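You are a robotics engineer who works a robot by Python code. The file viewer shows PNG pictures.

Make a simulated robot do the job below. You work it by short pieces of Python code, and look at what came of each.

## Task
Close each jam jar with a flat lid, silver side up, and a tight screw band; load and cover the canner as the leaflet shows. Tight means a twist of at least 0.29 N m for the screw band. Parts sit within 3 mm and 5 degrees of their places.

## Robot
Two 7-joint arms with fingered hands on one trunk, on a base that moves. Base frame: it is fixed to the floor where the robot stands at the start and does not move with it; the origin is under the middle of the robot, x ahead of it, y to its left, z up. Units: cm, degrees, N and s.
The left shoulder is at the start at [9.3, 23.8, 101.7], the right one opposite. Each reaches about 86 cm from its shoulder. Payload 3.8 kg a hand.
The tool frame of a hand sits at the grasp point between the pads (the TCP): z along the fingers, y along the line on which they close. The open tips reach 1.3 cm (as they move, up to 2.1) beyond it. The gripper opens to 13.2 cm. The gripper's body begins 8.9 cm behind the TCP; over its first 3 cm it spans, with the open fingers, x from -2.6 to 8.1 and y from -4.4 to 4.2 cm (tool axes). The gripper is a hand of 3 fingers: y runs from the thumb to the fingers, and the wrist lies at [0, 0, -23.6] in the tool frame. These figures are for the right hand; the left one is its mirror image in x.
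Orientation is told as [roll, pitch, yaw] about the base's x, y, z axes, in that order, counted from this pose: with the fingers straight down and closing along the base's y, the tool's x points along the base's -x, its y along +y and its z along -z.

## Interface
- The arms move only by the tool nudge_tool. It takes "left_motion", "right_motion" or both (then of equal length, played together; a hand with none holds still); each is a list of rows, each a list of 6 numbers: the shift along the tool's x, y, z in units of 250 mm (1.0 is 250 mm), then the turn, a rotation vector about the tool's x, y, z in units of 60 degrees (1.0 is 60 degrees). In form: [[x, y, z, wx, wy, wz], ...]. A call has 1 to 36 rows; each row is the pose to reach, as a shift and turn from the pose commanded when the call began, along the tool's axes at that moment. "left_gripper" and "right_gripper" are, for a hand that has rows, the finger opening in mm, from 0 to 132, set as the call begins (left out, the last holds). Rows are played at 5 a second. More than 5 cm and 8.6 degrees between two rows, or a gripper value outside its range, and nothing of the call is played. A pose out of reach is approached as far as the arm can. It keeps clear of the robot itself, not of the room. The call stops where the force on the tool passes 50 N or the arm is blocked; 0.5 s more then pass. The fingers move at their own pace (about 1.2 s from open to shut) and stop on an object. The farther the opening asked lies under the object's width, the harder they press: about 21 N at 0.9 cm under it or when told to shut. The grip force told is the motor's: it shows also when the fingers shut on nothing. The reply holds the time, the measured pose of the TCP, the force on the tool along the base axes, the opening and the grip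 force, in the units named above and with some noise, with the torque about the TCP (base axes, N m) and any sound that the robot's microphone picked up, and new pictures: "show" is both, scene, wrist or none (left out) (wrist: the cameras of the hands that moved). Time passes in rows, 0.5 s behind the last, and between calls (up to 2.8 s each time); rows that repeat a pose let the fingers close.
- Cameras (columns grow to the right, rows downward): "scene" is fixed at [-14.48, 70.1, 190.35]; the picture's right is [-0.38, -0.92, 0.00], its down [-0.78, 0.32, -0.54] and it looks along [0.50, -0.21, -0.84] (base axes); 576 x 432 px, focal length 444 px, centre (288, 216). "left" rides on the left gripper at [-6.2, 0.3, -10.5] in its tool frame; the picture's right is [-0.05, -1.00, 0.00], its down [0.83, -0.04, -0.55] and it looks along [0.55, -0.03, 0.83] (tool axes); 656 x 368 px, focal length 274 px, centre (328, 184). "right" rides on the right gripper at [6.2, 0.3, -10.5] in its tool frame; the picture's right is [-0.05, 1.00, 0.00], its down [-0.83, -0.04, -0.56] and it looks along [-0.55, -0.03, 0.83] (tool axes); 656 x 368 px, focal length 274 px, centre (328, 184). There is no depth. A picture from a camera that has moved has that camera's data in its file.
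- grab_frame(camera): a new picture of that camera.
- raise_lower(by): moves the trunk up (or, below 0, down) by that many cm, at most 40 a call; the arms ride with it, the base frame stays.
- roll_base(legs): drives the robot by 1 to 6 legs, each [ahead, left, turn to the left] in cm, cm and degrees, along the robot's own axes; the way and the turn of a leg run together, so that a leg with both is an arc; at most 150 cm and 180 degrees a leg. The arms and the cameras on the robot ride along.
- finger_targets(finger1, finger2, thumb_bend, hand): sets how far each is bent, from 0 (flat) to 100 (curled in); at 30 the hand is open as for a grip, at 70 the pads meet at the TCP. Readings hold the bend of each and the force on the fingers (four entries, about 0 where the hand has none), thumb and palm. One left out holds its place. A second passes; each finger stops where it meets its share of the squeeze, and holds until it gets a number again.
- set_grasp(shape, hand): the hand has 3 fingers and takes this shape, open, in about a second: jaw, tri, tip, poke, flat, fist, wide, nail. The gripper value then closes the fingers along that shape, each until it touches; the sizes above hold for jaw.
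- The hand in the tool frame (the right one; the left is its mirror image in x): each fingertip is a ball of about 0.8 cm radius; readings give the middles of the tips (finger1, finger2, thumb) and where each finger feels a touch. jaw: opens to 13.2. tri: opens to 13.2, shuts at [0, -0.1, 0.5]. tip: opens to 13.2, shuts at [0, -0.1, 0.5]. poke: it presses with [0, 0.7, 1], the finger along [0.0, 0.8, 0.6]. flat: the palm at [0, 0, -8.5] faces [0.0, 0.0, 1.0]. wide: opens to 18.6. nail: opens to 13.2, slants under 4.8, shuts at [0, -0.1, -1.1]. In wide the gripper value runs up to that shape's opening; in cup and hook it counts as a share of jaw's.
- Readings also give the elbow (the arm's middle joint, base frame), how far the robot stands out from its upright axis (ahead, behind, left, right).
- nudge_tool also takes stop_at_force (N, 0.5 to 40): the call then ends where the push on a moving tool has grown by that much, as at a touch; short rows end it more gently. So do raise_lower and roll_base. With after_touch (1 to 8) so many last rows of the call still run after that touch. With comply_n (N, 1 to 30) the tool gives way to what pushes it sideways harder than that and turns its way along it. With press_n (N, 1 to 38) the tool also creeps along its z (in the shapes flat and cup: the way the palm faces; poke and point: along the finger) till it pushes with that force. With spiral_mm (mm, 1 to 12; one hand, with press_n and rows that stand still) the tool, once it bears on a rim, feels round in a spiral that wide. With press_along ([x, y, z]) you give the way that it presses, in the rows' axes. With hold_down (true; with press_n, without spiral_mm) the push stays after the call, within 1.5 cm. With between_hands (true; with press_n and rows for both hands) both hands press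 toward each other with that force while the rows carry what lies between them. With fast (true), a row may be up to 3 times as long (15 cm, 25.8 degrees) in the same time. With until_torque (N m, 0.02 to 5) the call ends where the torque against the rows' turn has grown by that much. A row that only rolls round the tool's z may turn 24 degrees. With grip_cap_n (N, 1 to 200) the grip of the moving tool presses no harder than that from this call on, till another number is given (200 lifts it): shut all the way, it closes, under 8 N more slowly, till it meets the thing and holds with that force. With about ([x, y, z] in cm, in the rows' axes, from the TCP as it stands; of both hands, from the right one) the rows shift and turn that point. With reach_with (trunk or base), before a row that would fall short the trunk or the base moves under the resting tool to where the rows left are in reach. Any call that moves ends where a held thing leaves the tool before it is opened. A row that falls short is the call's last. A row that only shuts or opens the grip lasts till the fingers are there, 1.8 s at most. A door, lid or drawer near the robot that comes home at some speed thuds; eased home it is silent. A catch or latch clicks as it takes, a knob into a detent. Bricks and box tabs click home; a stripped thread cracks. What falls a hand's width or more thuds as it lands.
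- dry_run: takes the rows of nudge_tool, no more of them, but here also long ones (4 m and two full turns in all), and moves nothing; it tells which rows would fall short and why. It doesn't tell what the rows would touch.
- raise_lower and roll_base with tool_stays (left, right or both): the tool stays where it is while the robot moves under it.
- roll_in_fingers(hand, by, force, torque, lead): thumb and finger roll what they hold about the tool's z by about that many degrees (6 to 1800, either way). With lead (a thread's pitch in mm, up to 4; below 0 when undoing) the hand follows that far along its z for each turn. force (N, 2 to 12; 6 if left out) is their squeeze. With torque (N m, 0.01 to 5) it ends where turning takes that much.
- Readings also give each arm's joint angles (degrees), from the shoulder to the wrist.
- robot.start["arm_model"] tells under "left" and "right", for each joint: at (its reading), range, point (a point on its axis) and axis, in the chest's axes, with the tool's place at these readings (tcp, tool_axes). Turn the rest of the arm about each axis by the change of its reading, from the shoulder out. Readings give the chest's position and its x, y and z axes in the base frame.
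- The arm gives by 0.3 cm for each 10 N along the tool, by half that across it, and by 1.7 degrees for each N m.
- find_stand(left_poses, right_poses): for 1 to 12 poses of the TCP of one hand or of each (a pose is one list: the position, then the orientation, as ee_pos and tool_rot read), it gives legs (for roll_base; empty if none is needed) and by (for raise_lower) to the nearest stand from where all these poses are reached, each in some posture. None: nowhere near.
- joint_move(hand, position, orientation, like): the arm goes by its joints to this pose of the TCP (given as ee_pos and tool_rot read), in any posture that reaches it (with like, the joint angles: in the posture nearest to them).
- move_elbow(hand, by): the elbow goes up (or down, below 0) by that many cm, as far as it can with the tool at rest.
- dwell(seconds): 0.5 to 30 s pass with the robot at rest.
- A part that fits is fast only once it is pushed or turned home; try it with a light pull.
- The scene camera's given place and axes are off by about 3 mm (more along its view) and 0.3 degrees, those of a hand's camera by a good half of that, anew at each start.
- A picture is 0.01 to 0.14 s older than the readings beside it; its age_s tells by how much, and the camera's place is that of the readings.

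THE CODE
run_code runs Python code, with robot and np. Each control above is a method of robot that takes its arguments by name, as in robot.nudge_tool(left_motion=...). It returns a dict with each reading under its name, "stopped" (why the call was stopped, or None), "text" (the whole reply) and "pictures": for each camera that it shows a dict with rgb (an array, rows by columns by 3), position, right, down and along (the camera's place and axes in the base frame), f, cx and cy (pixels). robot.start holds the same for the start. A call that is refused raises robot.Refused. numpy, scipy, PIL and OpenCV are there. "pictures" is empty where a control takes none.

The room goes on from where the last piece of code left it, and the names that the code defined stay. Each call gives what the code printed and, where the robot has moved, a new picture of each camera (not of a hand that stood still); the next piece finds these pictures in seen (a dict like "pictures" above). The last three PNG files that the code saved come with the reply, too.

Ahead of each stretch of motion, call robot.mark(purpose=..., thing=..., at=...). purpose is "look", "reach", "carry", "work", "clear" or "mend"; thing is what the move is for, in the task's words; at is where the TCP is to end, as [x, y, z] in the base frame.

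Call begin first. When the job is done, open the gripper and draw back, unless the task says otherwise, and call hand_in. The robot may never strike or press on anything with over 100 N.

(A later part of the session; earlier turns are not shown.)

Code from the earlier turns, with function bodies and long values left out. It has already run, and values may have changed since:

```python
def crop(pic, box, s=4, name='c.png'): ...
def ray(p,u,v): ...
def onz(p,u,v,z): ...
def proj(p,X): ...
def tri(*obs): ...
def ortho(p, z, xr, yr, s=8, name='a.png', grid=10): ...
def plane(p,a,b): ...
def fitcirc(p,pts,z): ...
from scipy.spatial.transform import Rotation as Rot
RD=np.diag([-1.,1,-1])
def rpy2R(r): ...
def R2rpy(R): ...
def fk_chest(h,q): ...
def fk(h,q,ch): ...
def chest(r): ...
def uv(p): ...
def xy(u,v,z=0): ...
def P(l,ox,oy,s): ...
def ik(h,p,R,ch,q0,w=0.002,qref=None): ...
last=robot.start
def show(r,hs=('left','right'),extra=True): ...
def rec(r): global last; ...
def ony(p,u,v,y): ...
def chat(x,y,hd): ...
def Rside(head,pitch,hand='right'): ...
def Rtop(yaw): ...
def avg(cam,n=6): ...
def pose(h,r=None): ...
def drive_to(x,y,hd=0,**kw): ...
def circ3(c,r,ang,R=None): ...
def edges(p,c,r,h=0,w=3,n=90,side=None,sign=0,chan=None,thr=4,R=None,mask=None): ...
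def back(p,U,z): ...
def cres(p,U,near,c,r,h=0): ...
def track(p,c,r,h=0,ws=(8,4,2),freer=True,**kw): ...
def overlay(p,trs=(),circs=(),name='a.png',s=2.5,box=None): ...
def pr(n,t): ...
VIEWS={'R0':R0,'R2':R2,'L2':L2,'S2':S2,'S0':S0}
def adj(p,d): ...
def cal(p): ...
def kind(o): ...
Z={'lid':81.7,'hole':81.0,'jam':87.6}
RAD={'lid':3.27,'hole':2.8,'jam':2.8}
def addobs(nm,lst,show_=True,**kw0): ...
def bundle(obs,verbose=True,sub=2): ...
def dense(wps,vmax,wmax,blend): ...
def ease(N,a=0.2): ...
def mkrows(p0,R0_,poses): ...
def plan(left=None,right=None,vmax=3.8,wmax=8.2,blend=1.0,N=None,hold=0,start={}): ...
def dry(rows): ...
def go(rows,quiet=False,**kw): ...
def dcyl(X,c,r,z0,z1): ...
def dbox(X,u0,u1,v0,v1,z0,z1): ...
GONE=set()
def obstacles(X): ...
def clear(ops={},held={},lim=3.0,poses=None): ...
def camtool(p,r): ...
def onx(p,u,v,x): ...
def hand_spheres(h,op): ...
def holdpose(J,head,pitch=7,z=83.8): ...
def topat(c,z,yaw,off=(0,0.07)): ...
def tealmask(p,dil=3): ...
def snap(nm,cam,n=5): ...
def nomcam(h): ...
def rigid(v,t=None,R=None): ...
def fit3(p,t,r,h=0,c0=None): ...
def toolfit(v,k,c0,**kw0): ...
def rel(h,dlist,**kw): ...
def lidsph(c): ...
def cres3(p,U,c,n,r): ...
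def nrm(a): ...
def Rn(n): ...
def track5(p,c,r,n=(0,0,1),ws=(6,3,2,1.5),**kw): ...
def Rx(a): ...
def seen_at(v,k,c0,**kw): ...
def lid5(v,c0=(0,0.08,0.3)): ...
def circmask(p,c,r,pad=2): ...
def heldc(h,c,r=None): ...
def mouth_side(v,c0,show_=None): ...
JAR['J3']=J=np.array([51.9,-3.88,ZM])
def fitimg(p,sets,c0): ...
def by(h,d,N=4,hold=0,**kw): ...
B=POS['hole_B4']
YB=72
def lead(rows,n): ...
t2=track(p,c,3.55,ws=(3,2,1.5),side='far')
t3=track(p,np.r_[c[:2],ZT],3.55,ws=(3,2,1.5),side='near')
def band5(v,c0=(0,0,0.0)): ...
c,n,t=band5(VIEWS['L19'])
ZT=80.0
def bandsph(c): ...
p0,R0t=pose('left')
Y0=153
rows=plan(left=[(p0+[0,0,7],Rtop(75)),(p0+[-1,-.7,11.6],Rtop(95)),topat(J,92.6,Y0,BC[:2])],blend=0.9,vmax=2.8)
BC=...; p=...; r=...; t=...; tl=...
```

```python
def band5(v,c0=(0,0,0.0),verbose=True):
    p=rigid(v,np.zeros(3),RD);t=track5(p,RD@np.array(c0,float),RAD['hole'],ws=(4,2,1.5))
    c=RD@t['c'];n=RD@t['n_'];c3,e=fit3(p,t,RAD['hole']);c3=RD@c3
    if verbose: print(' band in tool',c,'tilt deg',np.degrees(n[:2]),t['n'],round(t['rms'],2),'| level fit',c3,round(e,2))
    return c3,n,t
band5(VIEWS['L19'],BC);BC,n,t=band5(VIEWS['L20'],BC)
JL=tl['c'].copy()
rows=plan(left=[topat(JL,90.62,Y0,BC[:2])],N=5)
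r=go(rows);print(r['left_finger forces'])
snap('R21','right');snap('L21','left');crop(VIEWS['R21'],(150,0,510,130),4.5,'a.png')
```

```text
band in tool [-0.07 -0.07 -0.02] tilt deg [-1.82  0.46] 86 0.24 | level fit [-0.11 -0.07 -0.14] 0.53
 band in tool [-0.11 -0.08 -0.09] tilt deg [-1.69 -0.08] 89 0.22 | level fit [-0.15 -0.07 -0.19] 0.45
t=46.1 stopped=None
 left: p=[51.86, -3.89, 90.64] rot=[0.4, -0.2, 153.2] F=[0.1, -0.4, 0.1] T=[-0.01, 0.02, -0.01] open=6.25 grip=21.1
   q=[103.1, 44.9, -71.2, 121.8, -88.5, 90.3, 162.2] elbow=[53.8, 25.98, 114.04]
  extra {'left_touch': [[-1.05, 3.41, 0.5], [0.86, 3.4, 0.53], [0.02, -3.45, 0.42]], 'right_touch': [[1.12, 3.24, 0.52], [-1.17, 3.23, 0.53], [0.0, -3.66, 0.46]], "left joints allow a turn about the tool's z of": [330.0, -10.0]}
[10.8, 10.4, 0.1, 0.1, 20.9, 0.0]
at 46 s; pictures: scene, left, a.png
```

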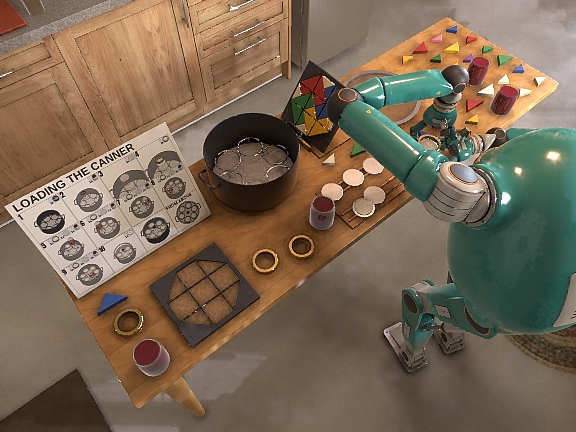

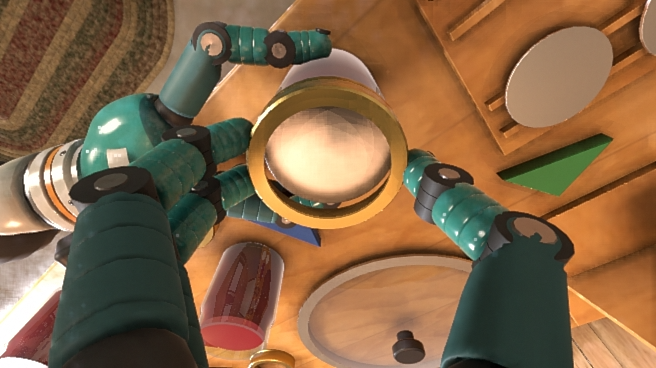

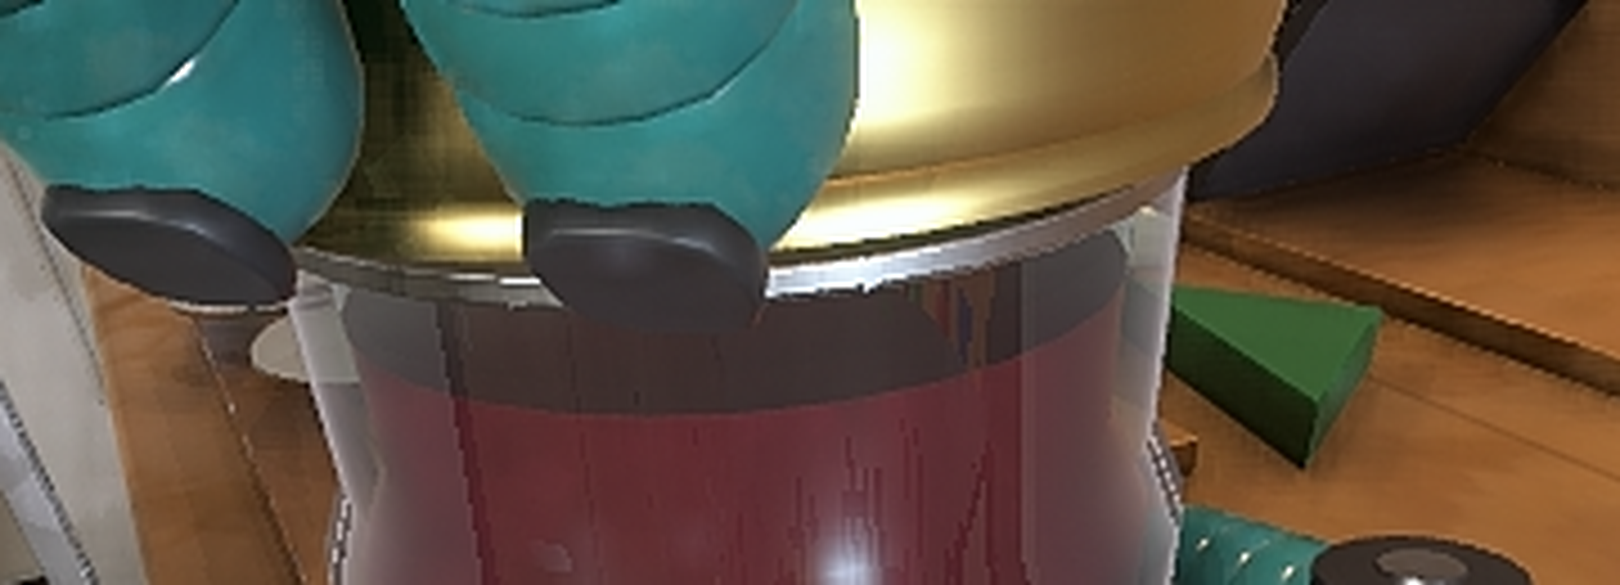

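```python
RC={'left':rpy2R([0.25,-0.15,153.1]),'right':pose('right')[1]}
def cpose(h): return pose(h)[0],RC[h]
_plan=plan
def plan(left=None,right=None,**kw):
    kw.setdefault('start',{h:cpose(h) for h in('left','right')})
    out=_plan(left,right,**kw);return out
def go(rows,quiet=False,**kw):
    R0s=dict(RC)
    r=rec(robot.nudge_tool(**rows,**kw))
    for h in('left','right'):
        if h+'_motion' in rows:
            Rm=pose(h)[1];Rp=R0s[h]@Rot.from_rotvec(np.radians(60*np.array(rows[h+'_motion'][-1][3:]))).as_matrix()
            d=Rot.from_matrix(Rp.T@Rm).as_rotvec()
            RC[h]=Rm if (r['stopped'] or np.degrees(np.linalg.norm(d))>3) else Rp@Rot.from_rotvec(0.25*d).as_matrix()
    if not quiet: show(r,[h for h in('left','right') if h+'_motion' in rows],extra=False)
    known=set(robot.start.keys())
    ex={k:v for k,v in r.items() if k not in known and (not quiet or 'touch' not in k and 'allow' not in k) and not(k.startswith('right') and 'right_motion' not in rows and k.endswith('touch'))}
    if ex: print('  extra',ex)
    return r
def lid_through_band(v,BC,g):
    p=rigid(v);m=~circmask(p,heldc('left',BC,v['rd']),2.62,0)
    tl=track(p,np.r_[g[:2],89.0],3.255,h=0.0,ws=(5,3,2),freer=False,mask=m,side='far');pr(' lid on jar',tl);print(' free z',fit3(p,tl,3.255),'band',heldc('left',BC,v['rd']));return tl
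BC5,n,t=band5(VIEWS['L21'],BC)
BC=np.array([-0.11,-0.08,-0.09])
tl=lid_through_band(VIEWS['L21'],BC,JL)
overlay(VIEWS['L21'],[t,tl],box=(200,30,460,240),s=5)
```

```text
band in tool [-0.1  -0.08 -0.09] tilt deg [-1.57 -0.02] 86 0.2 | level fit [-0.14 -0.08 -0.18] 0.4
 lid on jar (array([51.78, -3.71, 89.  ]), 3.255, 29, 0.3)
 free z (array([51.7 , -3.67, 89.11]), np.float64(0.2641379294510923)) band [51.8  -3.77 90.73]
at 46 s; pictures: a.png
```

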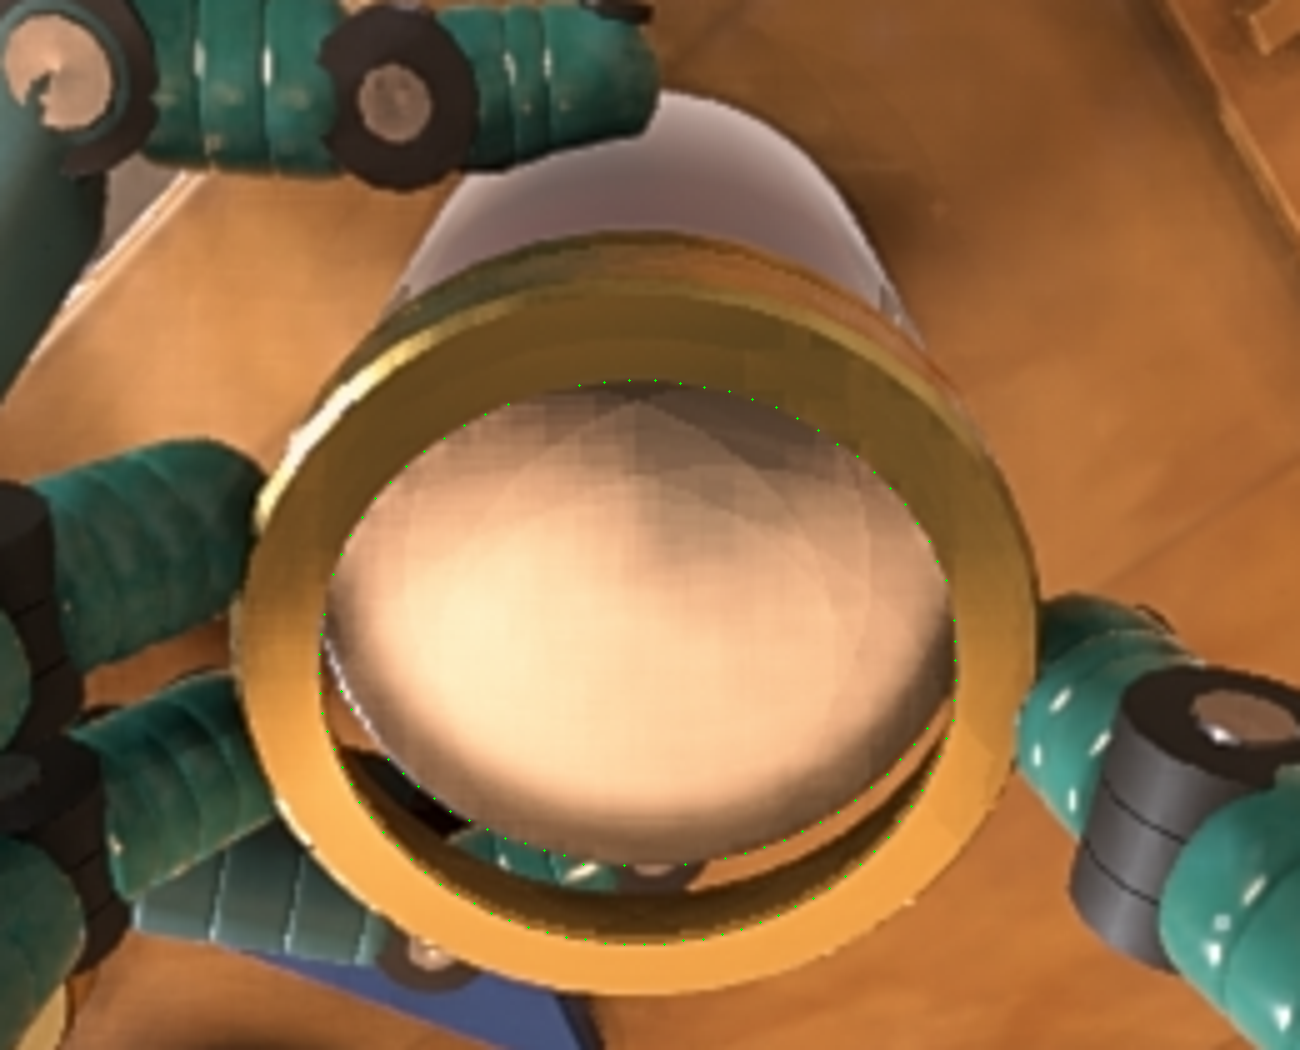

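```python
p0,R0t=cpose('left');Rl=Rtop(153.1)
ps=[(p0+[-0.05,0.07,-dz],Rl) for dz in np.arange(0.15,1.75,0.2)]
r=go({'left_motion':mkrows(p0,R0t,ps)},stop_at_force=4);show(r,['right'],False)
snap('R22','right');crop(VIEWS['R22'],(150,0,510,130),4.5,'a.png')
snap('L22','left');band5(VIEWS['L22'],BC)
```

```text
t=47.9 stopped=stopped in row 6 (left hand): the force on the tool changed by as much as was asked; the commanded pose now lies on the row's line, as far along as the tool got
 left: p=[51.89, -3.79, 89.98] rot=[0.3, -0.2, 153.2] F=[-1.8, -1.6, 0.7] T=[0.11, -0.06, 0.0] open=6.24 grip=21.1
   q=[102.3, 44.7, -71.8, 121.9, -89.7, 89.9, 162.3] elbow=[54.01, 26.06, 113.47]
  extra {'left_touch': [[-1.01, 3.42, 0.52], [0.92, 3.39, 0.43], [0.05, -3.55, 0.46]], "left joints allow a turn about the tool's z of": [330.0, -10.0], 'stopped in row 6 (left hand)': "the force on the tool changed by as much as was asked; the commanded pose now lies on the row's line, as far along as the tool got"}
t=47.9 stopped=stopped in row 6 (left hand): the force on the tool changed by as much as was asked; the commanded pose now lies on the row's line, as far along as the tool got
 right: p=[52.11, -4.0, 83.91] rot=[0.0, 82.9, -100.0] F=[-0.7, 0.9, 0.9] T=[-0.02, -0.02, 0.0] open=6.24 grip=17.6
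   q=[34.9, 49.3, -48.5, 118.7, 114.8, -17.7, 15.0] elbow=[32.58, -52.61, 90.06]
 band in tool [-0.09 -0.07 -0.12] tilt deg [-0.48  0.22] 89 0.17 | level fit [-0.1  -0.07 -0.15] 0.21
at 48 s; pictures: scene, left, a.png
```

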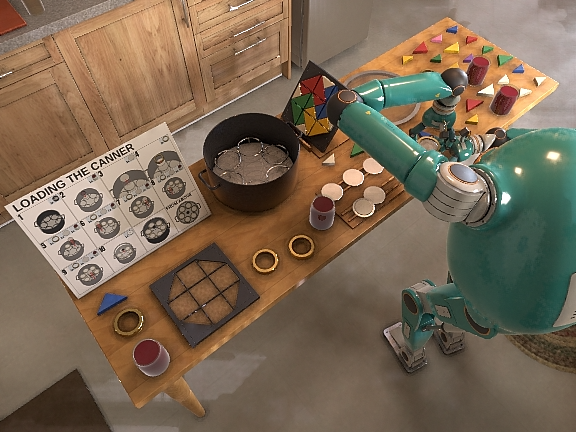

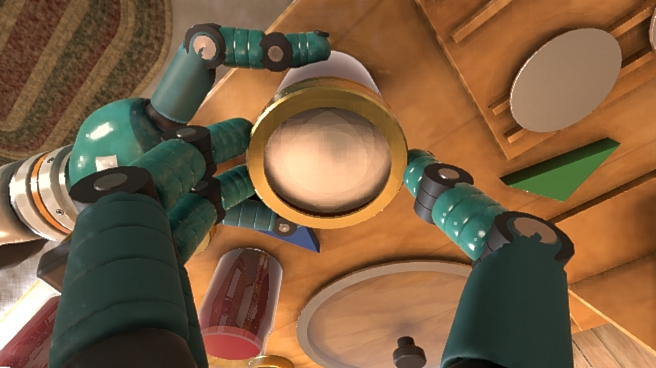

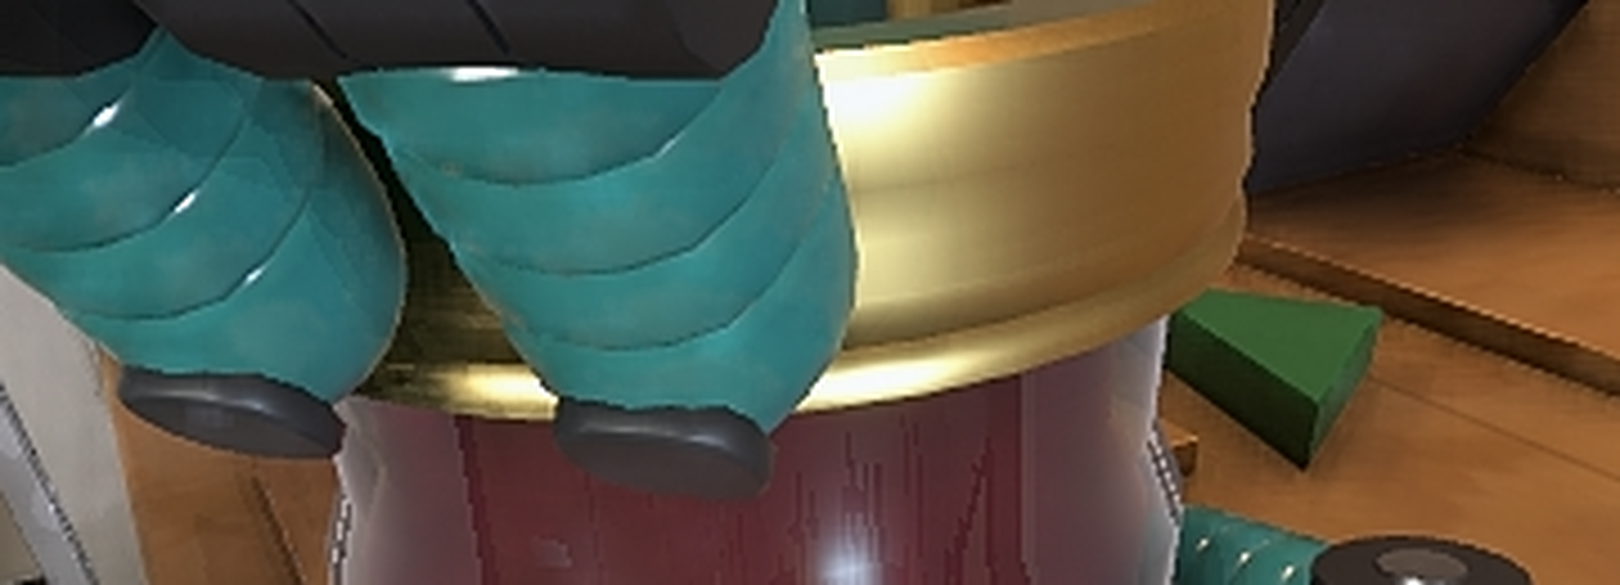

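```python
def turn(deg,step,torque=0.35,press=5,about=None,**kw):
    n=int(np.ceil(deg/step));rows=[[0,0,0,0,0,float(deg*(i+1)/n/60)] for i in range(n)]
    z0=last['left_ee_pos'][2];q0=last['left_joint angles'][6]
    a=dict(until_torque=torque,about=[float(x) for x in (BC if about is None else about)])
    if press: a['press_n']=press
    a.update(kw)
    r=go({'left_motion':rows},**a);show(r,['right'],False)
    print(' turned',round(q0-r['left_joint angles'][6],1),'sank',round(z0-r['left_ee_pos'][2],2),r['left_finger forces'],r['right_finger forces']);return r
BC=np.array([-0.09,-0.07,-0.12])
robot.mark(purpose='work',thing='screw band',at=[51.9,-3.8,89.2])
r=turn(100,14)
snap('R23','right');crop(VIEWS['R23'],(150,0,510,200),4.5,'a.png')
snap('L23','left');band5(VIEWS['L23'],BC)
```

```text
t=50.0 stopped=None
 left: p=[51.71, -3.81, 89.64] rot=[-0.3, 0.1, 52.8] F=[-0.7, -2.6, 2.2] T=[0.01, 0.0, 0.04] open=6.26 grip=20.3
   q=[101.3, 44.6, -71.1, 122.6, -90.8, 90.5, 62.5] elbow=[53.71, 26.27, 112.76]
  extra {'left_touch': [[-1.01, 3.37, 0.5], [0.89, 3.38, 0.54], [-0.08, -3.6, 0.37]], "left joints allow a turn about the tool's z of": [230.0, -110.0]}
t=50.0 stopped=None
 right: p=[52.1, -3.97, 83.91] rot=[0.3, 83.0, -99.8] F=[-0.6, 1.3, 0.3] T=[0.01, 0.01, -0.04] open=6.27 grip=17.6
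   q=[35.0, 49.3, -48.6, 118.8, 114.7, -17.5, 15.1] elbow=[32.86, -52.72, 90.32]
 turned 99.8 sank 0.34 [10.8, 10.6, 0.0, 0.0, 21.9, 0.0] [8.8, 8.7, 0.0, 0.0, 17.9, 0.0]
 band in tool [-0.08 -0.13 -0.14] tilt deg [-0.24 -0.13] 90 0.14 | level fit [-0.09 -0.13 -0.15] 0.16
at 50 s; pictures: scene, left, a.png
```

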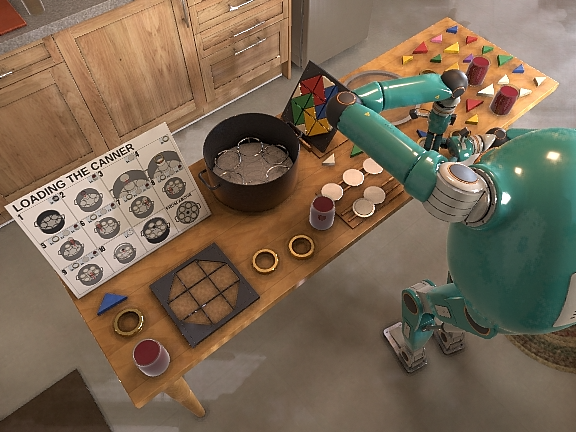

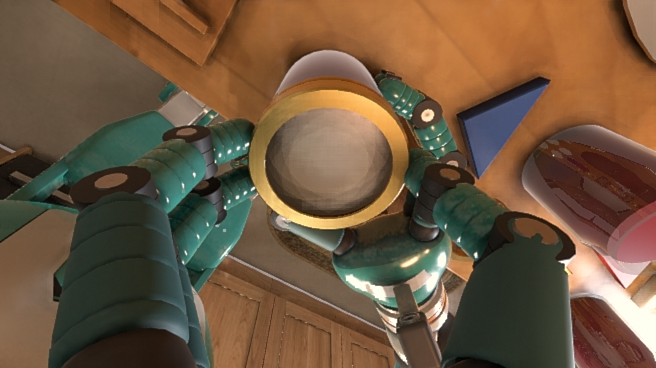

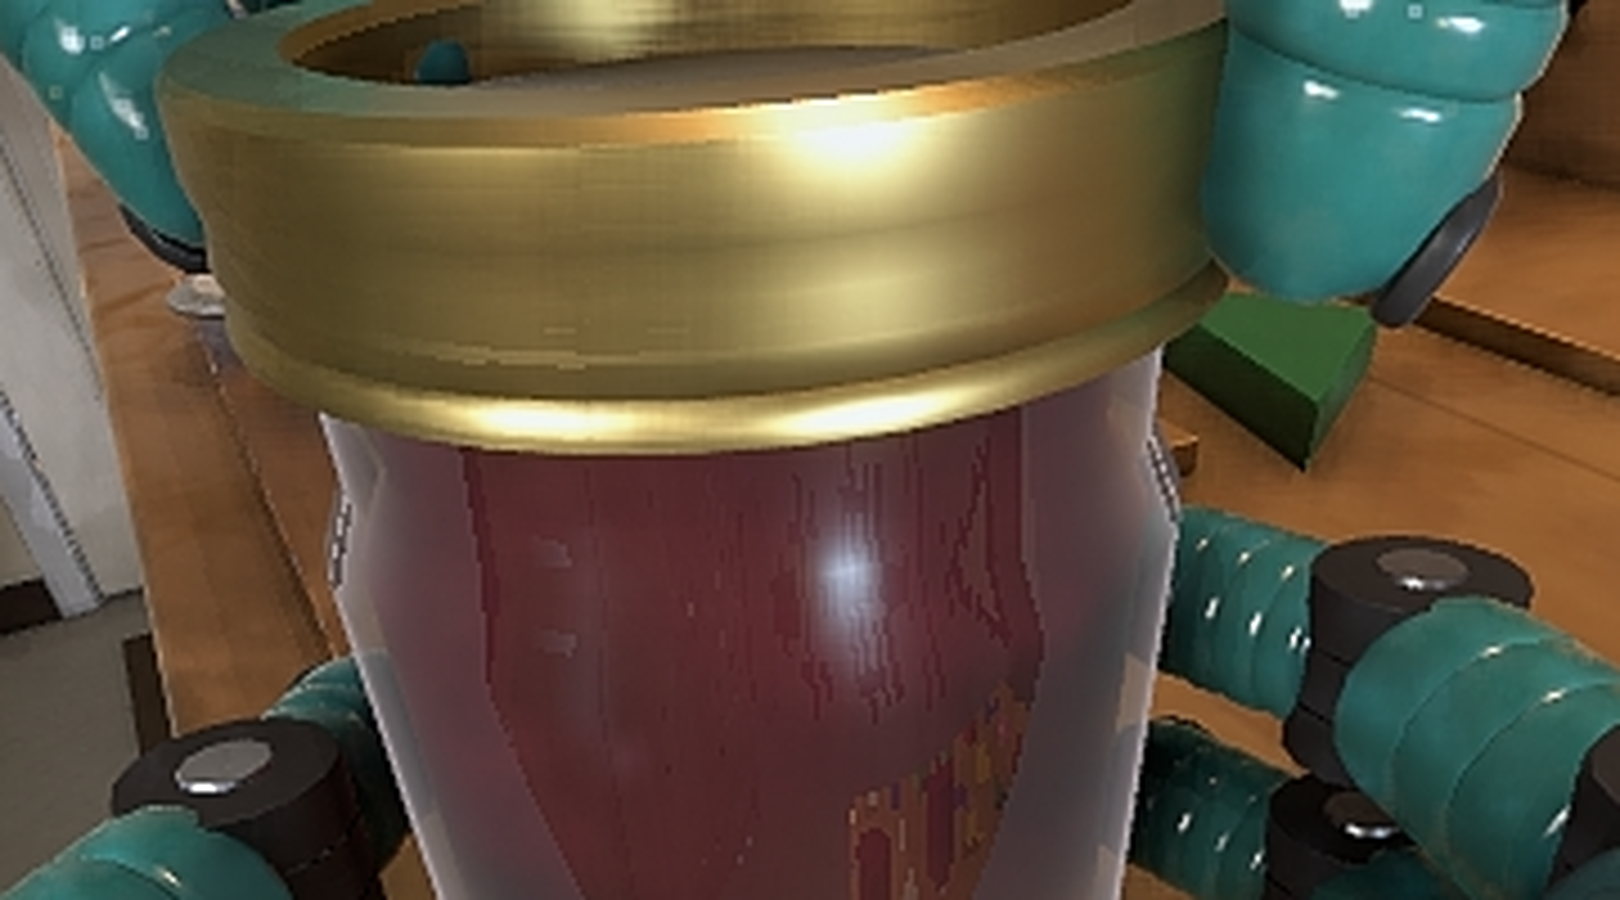

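```python
BC=np.array([-0.09,-0.12,-0.14])
r=turn(222,12,torque=0.35,press=4)
snap('R24','right');crop(VIEWS['R24'],(150,0,510,200),4.5,'a.png')
snap('L24','left');band5(VIEWS['L24'],BC)
```

```text
t=54.3 stopped=None
 left: p=[51.88, -3.88, 89.29] rot=[-0.1, -0.1, -169.1] F=[-0.3, -2.3, 2.9] T=[0.02, -0.02, 0.06] open=6.26 grip=20.9
   q=[100.3, 44.1, -70.7, 121.9, -91.5, 91.0, -160.0] elbow=[53.78, 26.14, 112.35]
  extra {'left_touch': [[-0.97, 3.33, 0.51], [0.86, 3.25, 0.58], [0.04, -3.58, 0.34]], "left joints allow a turn about the tool's z of": [10.0, -330.0]}
t=54.3 stopped=None
 right: p=[52.07, -3.94, 83.99] rot=[0.0, 83.1, -100.1] F=[0.1, 3.5, 0.1] T=[-0.02, 0.01, -0.02] open=6.27 grip=17.9
   q=[35.1, 49.3, -48.7, 118.7, 114.7, -17.5, 15.2] elbow=[32.86, -52.72, 90.32]
 turned 222.5 sank 0.35 [12.6, 11.0, 0.1, 0.0, 19.9, 0.0] [8.8, 8.9, 0.0, 0.0, 17.4, 0.1]
 band in tool [-0.11 -0.15 -0.19] tilt deg [-0.03  0.1 ] 90 0.18 | level fit [-0.11 -0.15 -0.19] 0.18
at 54 s; pictures: scene, left, a.png
```

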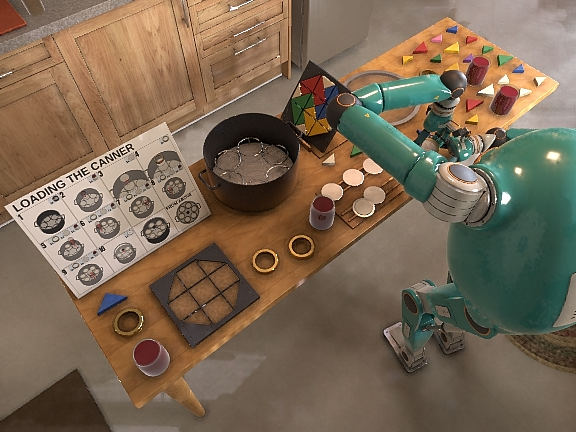

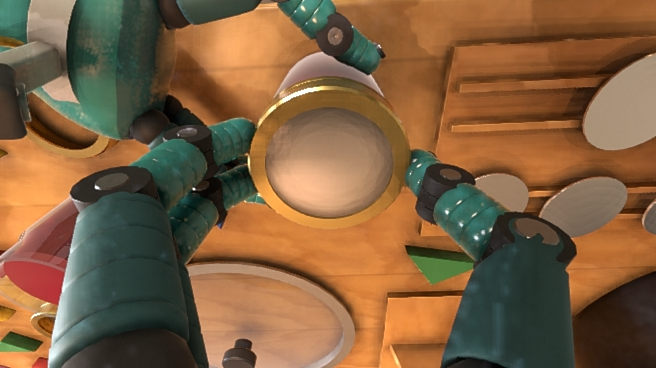

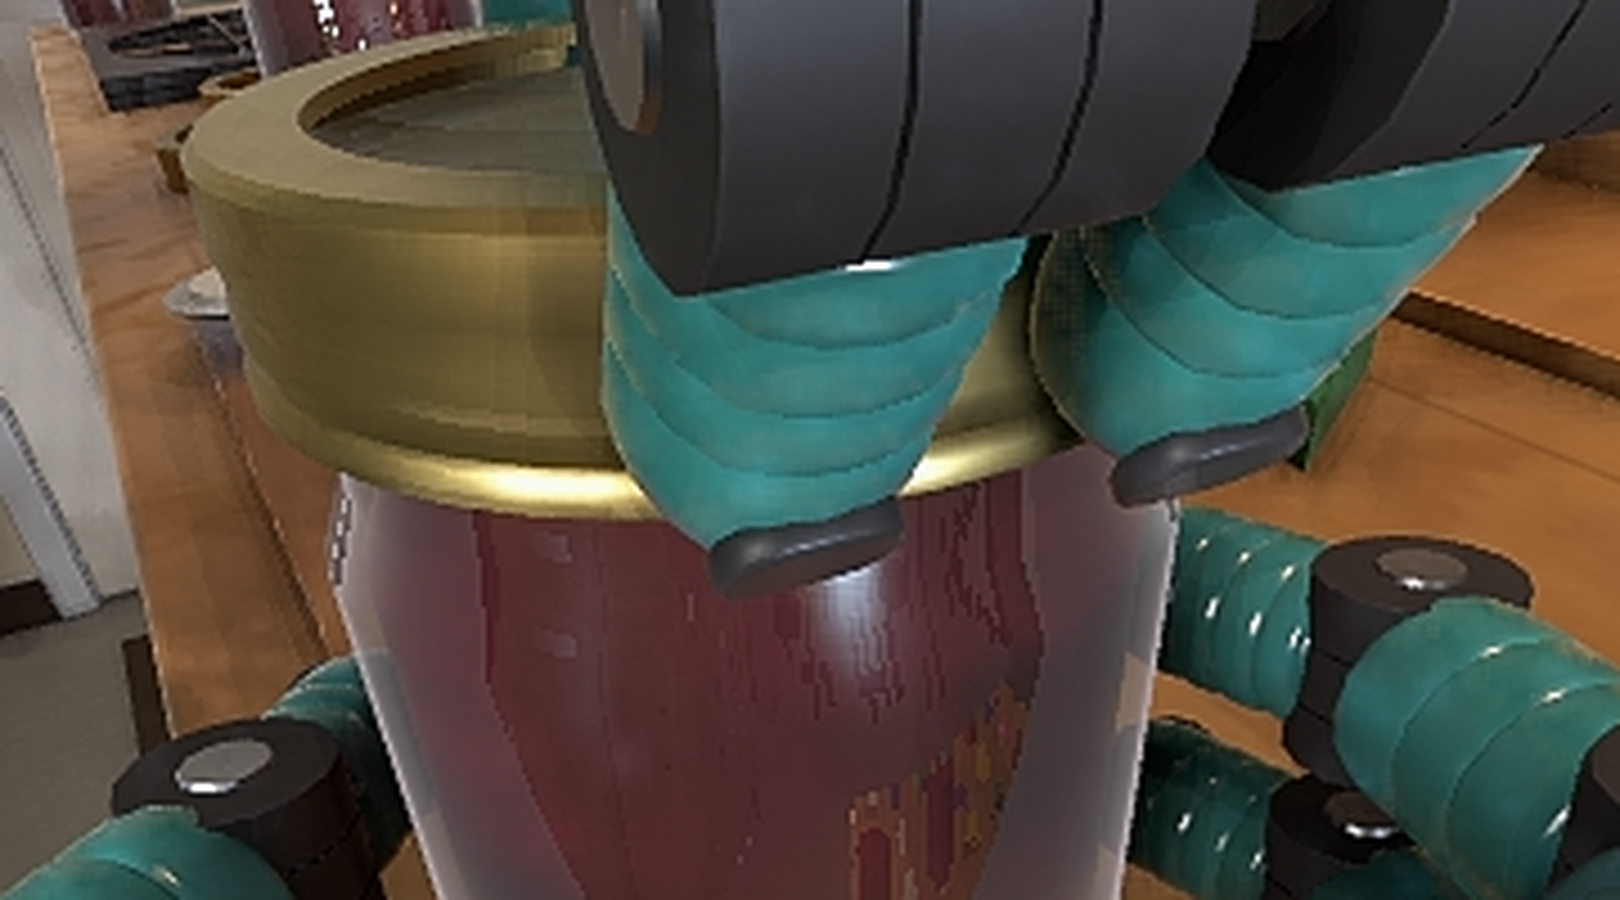

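```python
def windback(deg,up=0.15,opening=80,about=None):
    n=int(np.ceil(deg/22));rows=[[0,0,0,0,0,0]]+[[0,0,-up/25*min(1,(i+1)/3),0,0,-float(deg*(i+1)/n/60)] for i in range(n)]
    return go({'left_motion':rows},left_gripper=opening,about=[float(x) for x in (BC if about is None else about)])
r=windback(215)
snap('L25','left');c,n,t=band5(VIEWS['L25'],BC)
snap('R25','right');crop(VIEWS['R25'],(150,0,510,200),4.5,'a.png')
```

```text
t=58.6 stopped=None
 left: p=[51.74, -3.65, 89.37] rot=[0.0, 0.1, 46.3] F=[-0.1, 0.6, 0.3] T=[-0.01, -0.01, 0.0] open=7.95 grip=0.0
   q=[98.3, 43.6, -68.1, 122.5, -92.2, 93.5, 55.6] elbow=[53.58, 26.18, 111.37]
  extra {"left joints allow a turn about the tool's z of": [220.0, -120.0]}
 band in tool [-0.13 -0.22 -0.15] tilt deg [0.34 0.1 ] 89 0.12 | level fit [-0.12 -0.22 -0.13] 0.15
at 59 s; pictures: scene, left, a.png
```

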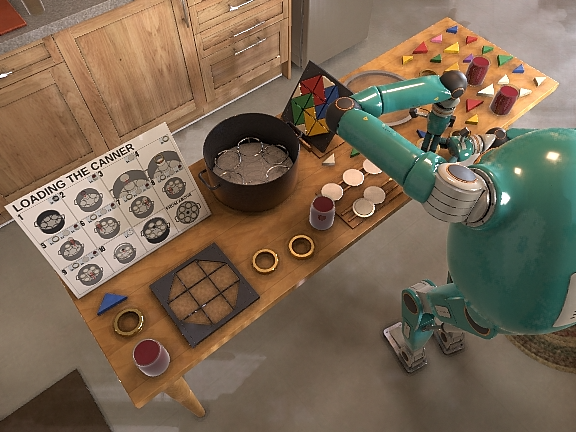

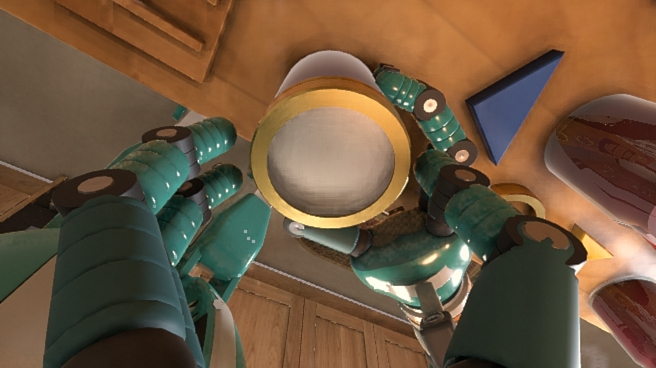

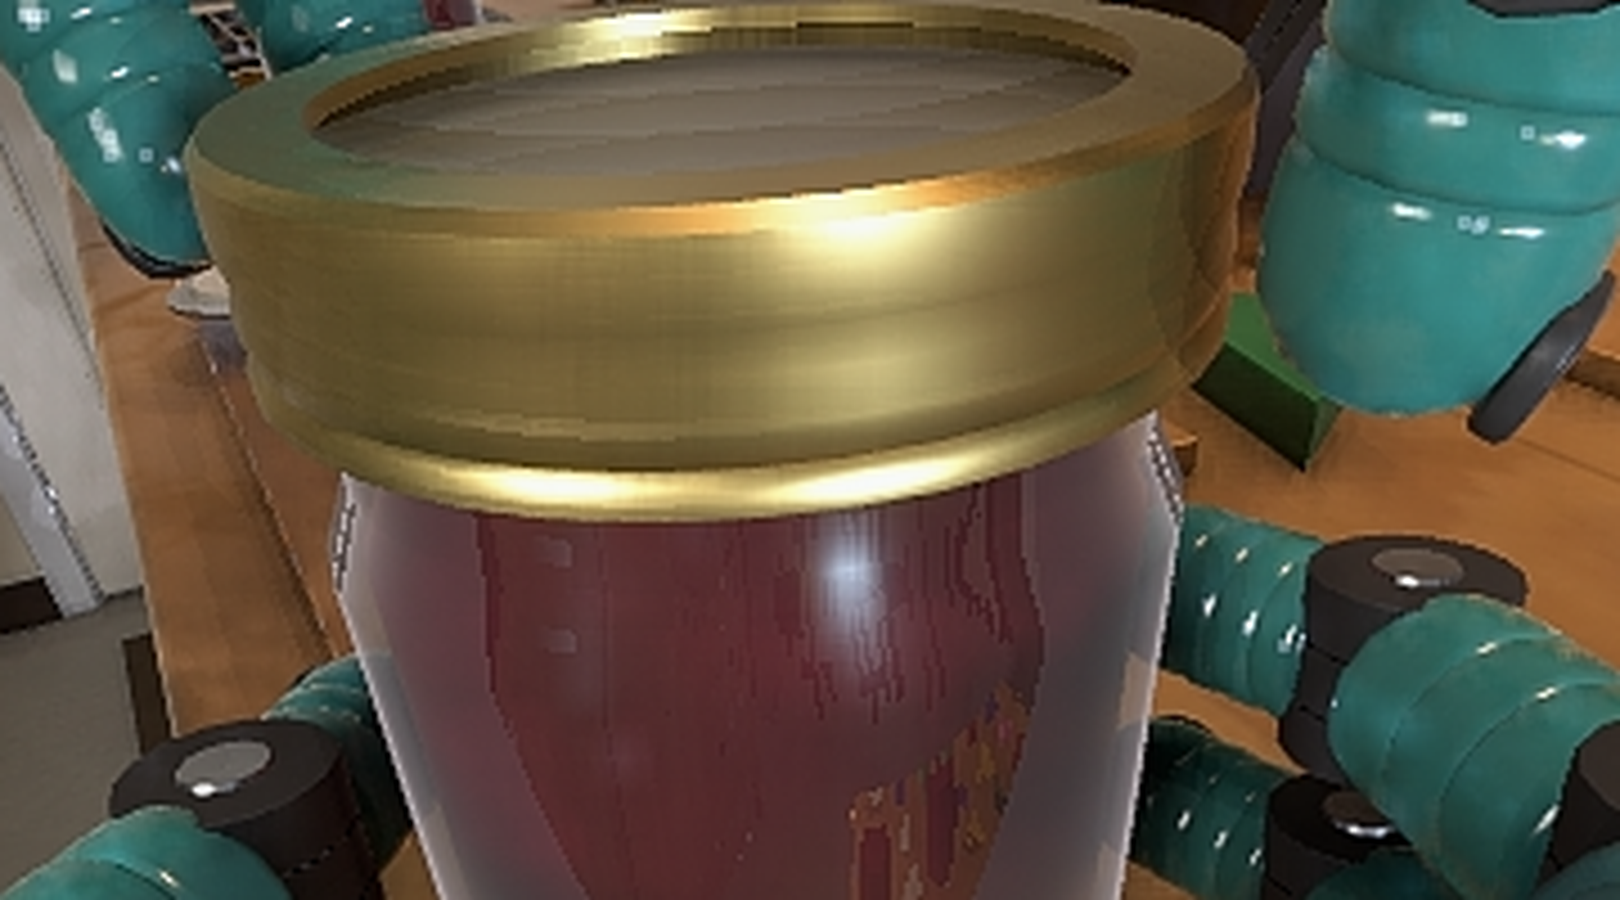

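```python
r=rel('left',[[-0.03,-0.1,0]]*2,left_gripper=50)
BC=np.array([-0.09,-0.12,-0.13])
r=turn(144,4,torque=0.2,press=3)
snap('R26','right');crop(VIEWS['R26'],(150,0,510,200),4.5,'a.png')
print(r['text'])
```

```text
t=59.5 stopped=None
 left: p=[51.81, -3.73, 89.35] rot=[0.0, 0.1, 46.2] F=[0.9, -1.6, 0.0] T=[0.02, 0.03, 0.05] open=6.38 grip=21.1
   q=[98.4, 43.5, -68.2, 122.2, -92.3, 93.5, 55.4] elbow=[53.58, 26.18, 111.37]
  extra {'left_touch': [[-1.08, 3.41, 0.48], [0.95, 3.32, 0.53], [0.01, -3.57, 0.39]], "left joints allow a turn about the tool's z of": [220.0, -120.0]}
t=67.2 stopped=stopped in row 36 (left hand): the torque grew by the amount asked; the commanded pose is now the measured one
 left: p=[51.92, -3.71, 89.06] rot=[0.1, 0.0, -92.6] F=[-0.2, -0.3, -0.4] T=[-0.02, -0.03, 0.02] open=6.28 grip=20.6
   q=[98.8, 43.6, -69.1, 122.0, -92.4, 92.7, -83.6] elbow=[53.93, 25.88, 111.51]
  extra {'left_touch': [[-1.18, 3.4, 0.46], [0.97, 3.32, 0.46], [-0.1, -3.62, 0.42]], "left joints allow a turn about the tool's z of": [80.0, -250.0], 'stopped in row 36 (left hand)': 'the torque grew by the amount asked; the commanded pose is now the measured one'}
t=67.2 stopped=stopped in row 36 (left hand): the torque grew by the amount asked; the commanded pose is now the measured one
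 right: p=[52.16, -3.9, 83.85] rot=[0.0, 83.1, -100.6] F=[0.7, -0.2, 0.9] T=[0.04, 0.03, -0.03] open=6.26 grip=17.4
   q=[35.3, 49.7, -49.1, 119.2, 114.1, -16.5, 15.8] elbow=[32.79, -52.71, 90.36]
 turned 139.0 sank 0.29 [10.7, 10.6, 0.0, 0.0, 21.3, 0.0] [9.0, 8.2, 0.0, 0.0, 16.6, 0.1]
time_s: 67.2
left_ee_pos: [51.92, -3.71, 89.06]
left_tool_rot: [0.1, 0.0, -92.6]
left_wrist_force: [-0.2, -0.3, -0.4]
left_wrist_torque: [-0.02, -0.03, 0.02]
left_opening: 6.28
left_finger_force: 20.6
left_shape: jaw
left_bend: [52.0, 52.0, 50.0]
left_finger forces: [10.7, 10.6, 0.0, 0.0, 21.3, 0.0]
left_fingertips: [[-1.17, 3.87, 0.42], [1.19, 3.78, 0.53], [0.03, -4.2, 0.43]]
left_touch: [[-1.18, 3.4, 0.46], [0.97, 3.32, 0.46], [-0.1, -3.62, 0.42]]
left_joint angles: [98.8, 43.6, -69.1, 122.0, -92.4, 92.7, -83.6]
left_elbow: [53.93, 25.88, 111.51]
right_ee_pos: [52.16, -3.9, 83.85]
right_tool_rot: [0.0, 83.1, -100.6]
right_wrist_force: [0.7, -0.2, 0.9]
right_wrist_torque: [0.04, 0.03, -0.03]
right_opening: 6.26
right_finger_force: 17.4
right_shape: jaw
right_bend: [53.0, 52.0, 49.0]
right_finger forces: [9.0, 8.2, 0.0, 0.0, 16.6, 0.1]
right_fingertips: [[1.19, 3.6, 0.65], [-1.19, 3.69, 0.64], [-0.02, -4.32, 0.45]]
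right_touch: [[1.05, 3.14, 0.53], [-1.19, 3.11, 0.47], [0.05, -3.66, 0.36]]
right_joint angles: [35.3, 49.7, -49.1, 119.2, 114.1, -16.5, 15.8]
right_elbow: [32.79, -52.71, 90.36]
left joints allow a turn about the tool's z of: [80.0, -250.0]
trunk travel left (down, up): [-42.4, 5.8]
robot x, y, heading: [16.21, -7.39, 0.1]
stands out: [43.8, 28.0, 38.9, 52.8]
chest position: [18.43, -7.36, 112.65]
chest axes: [[0.9379, 0.0036, -0.3468], [-0.0038, 1.0, 0.0], [0.3468, 0.0013, 0.9379]]
stopped in row 36 (left hand): the torque grew by the amount asked; the commanded pose is now the measured one
at 67 s; pictures: scene, left, a.png
```

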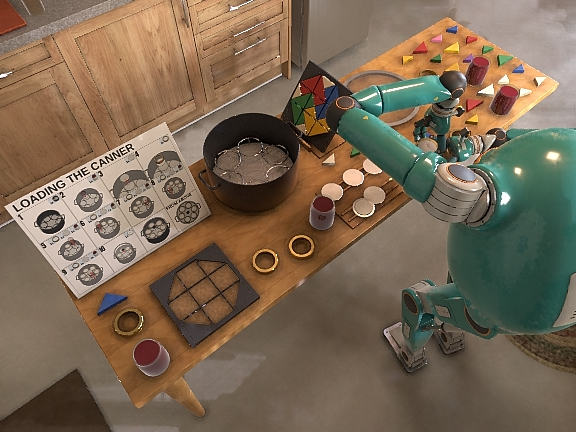

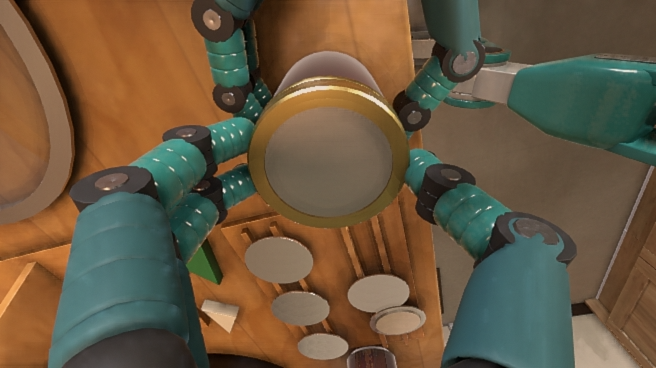

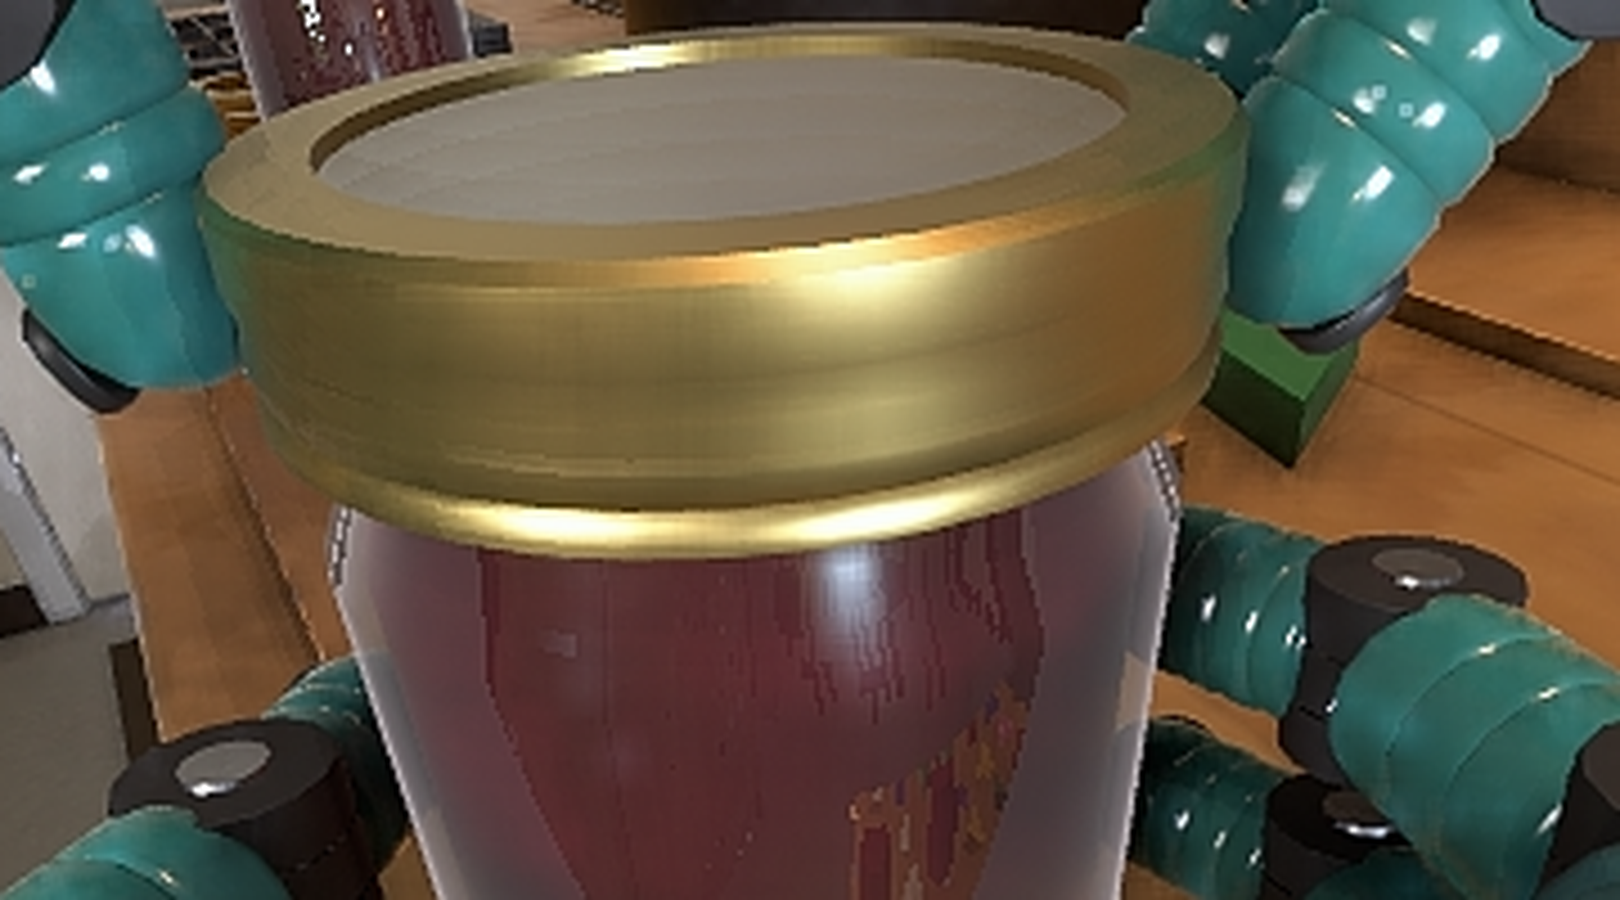

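```python
r=turn(54,1.5,torque=0.45,press=None)
snap('R27','right');crop(VIEWS['R27'],(150,0,510,200),4.5,'a.png');print(r['right_fingertips'],r['left_fingertips'],r['right_touch'])
```

```text
t=68.5 stopped=stopped in row 4 (left hand): the torque grew by the amount asked; the commanded pose is now the measured one
 left: p=[51.97, -3.68, 89.06] rot=[-0.2, 0.2, -95.7] F=[0.1, 0.4, 0.2] T=[0.0, -0.05, 0.23] open=6.28 grip=21.4
   q=[98.9, 43.6, -69.2, 121.8, -92.3, 92.9, -86.8] elbow=[53.93, 25.88, 111.51]
  extra {'left_touch': [[-1.15, 3.43, 0.5], [0.99, 3.34, 0.56], [-0.13, -3.67, 0.32]], "left joints allow a turn about the tool's z of": [80.0, -260.0], 'stopped in row 4 (left hand)': 'the torque grew by the amount asked; the commanded pose is now the measured one'}
t=68.5 stopped=stopped in row 4 (left hand): the torque grew by the amount asked; the commanded pose is now the measured one
 right: p=[52.2, -3.89, 83.85] rot=[-0.3, 83.1, -101.8] F=[-0.5, 0.2, 1.4] T=[-0.01, 0.01, -0.26] open=6.26 grip=17.4
   q=[35.4, 50.0, -49.8, 119.7, 113.3, -14.7, 16.7] elbow=[33.12, -52.67, 90.35]
 turned 3.2 sank 0.0 [10.2, 10.0, 0.0, 0.0, 19.8, 0.1] [8.8, 8.1, 0.0, 0.0, 17.0, 0.0]
[[1.11, 3.6, 0.57], [-1.15, 3.73, 0.53], [-0.02, -4.32, 0.45]] [[-1.17, 3.87, 0.42], [1.19, 3.78, 0.53], [0.03, -4.2, 0.43]] [[1.12, 3.15, 0.44], [-1.17, 3.13, 0.49], [0.07, -3.76, 0.36]]
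at 69 s; pictures: scene, left, a.png
```

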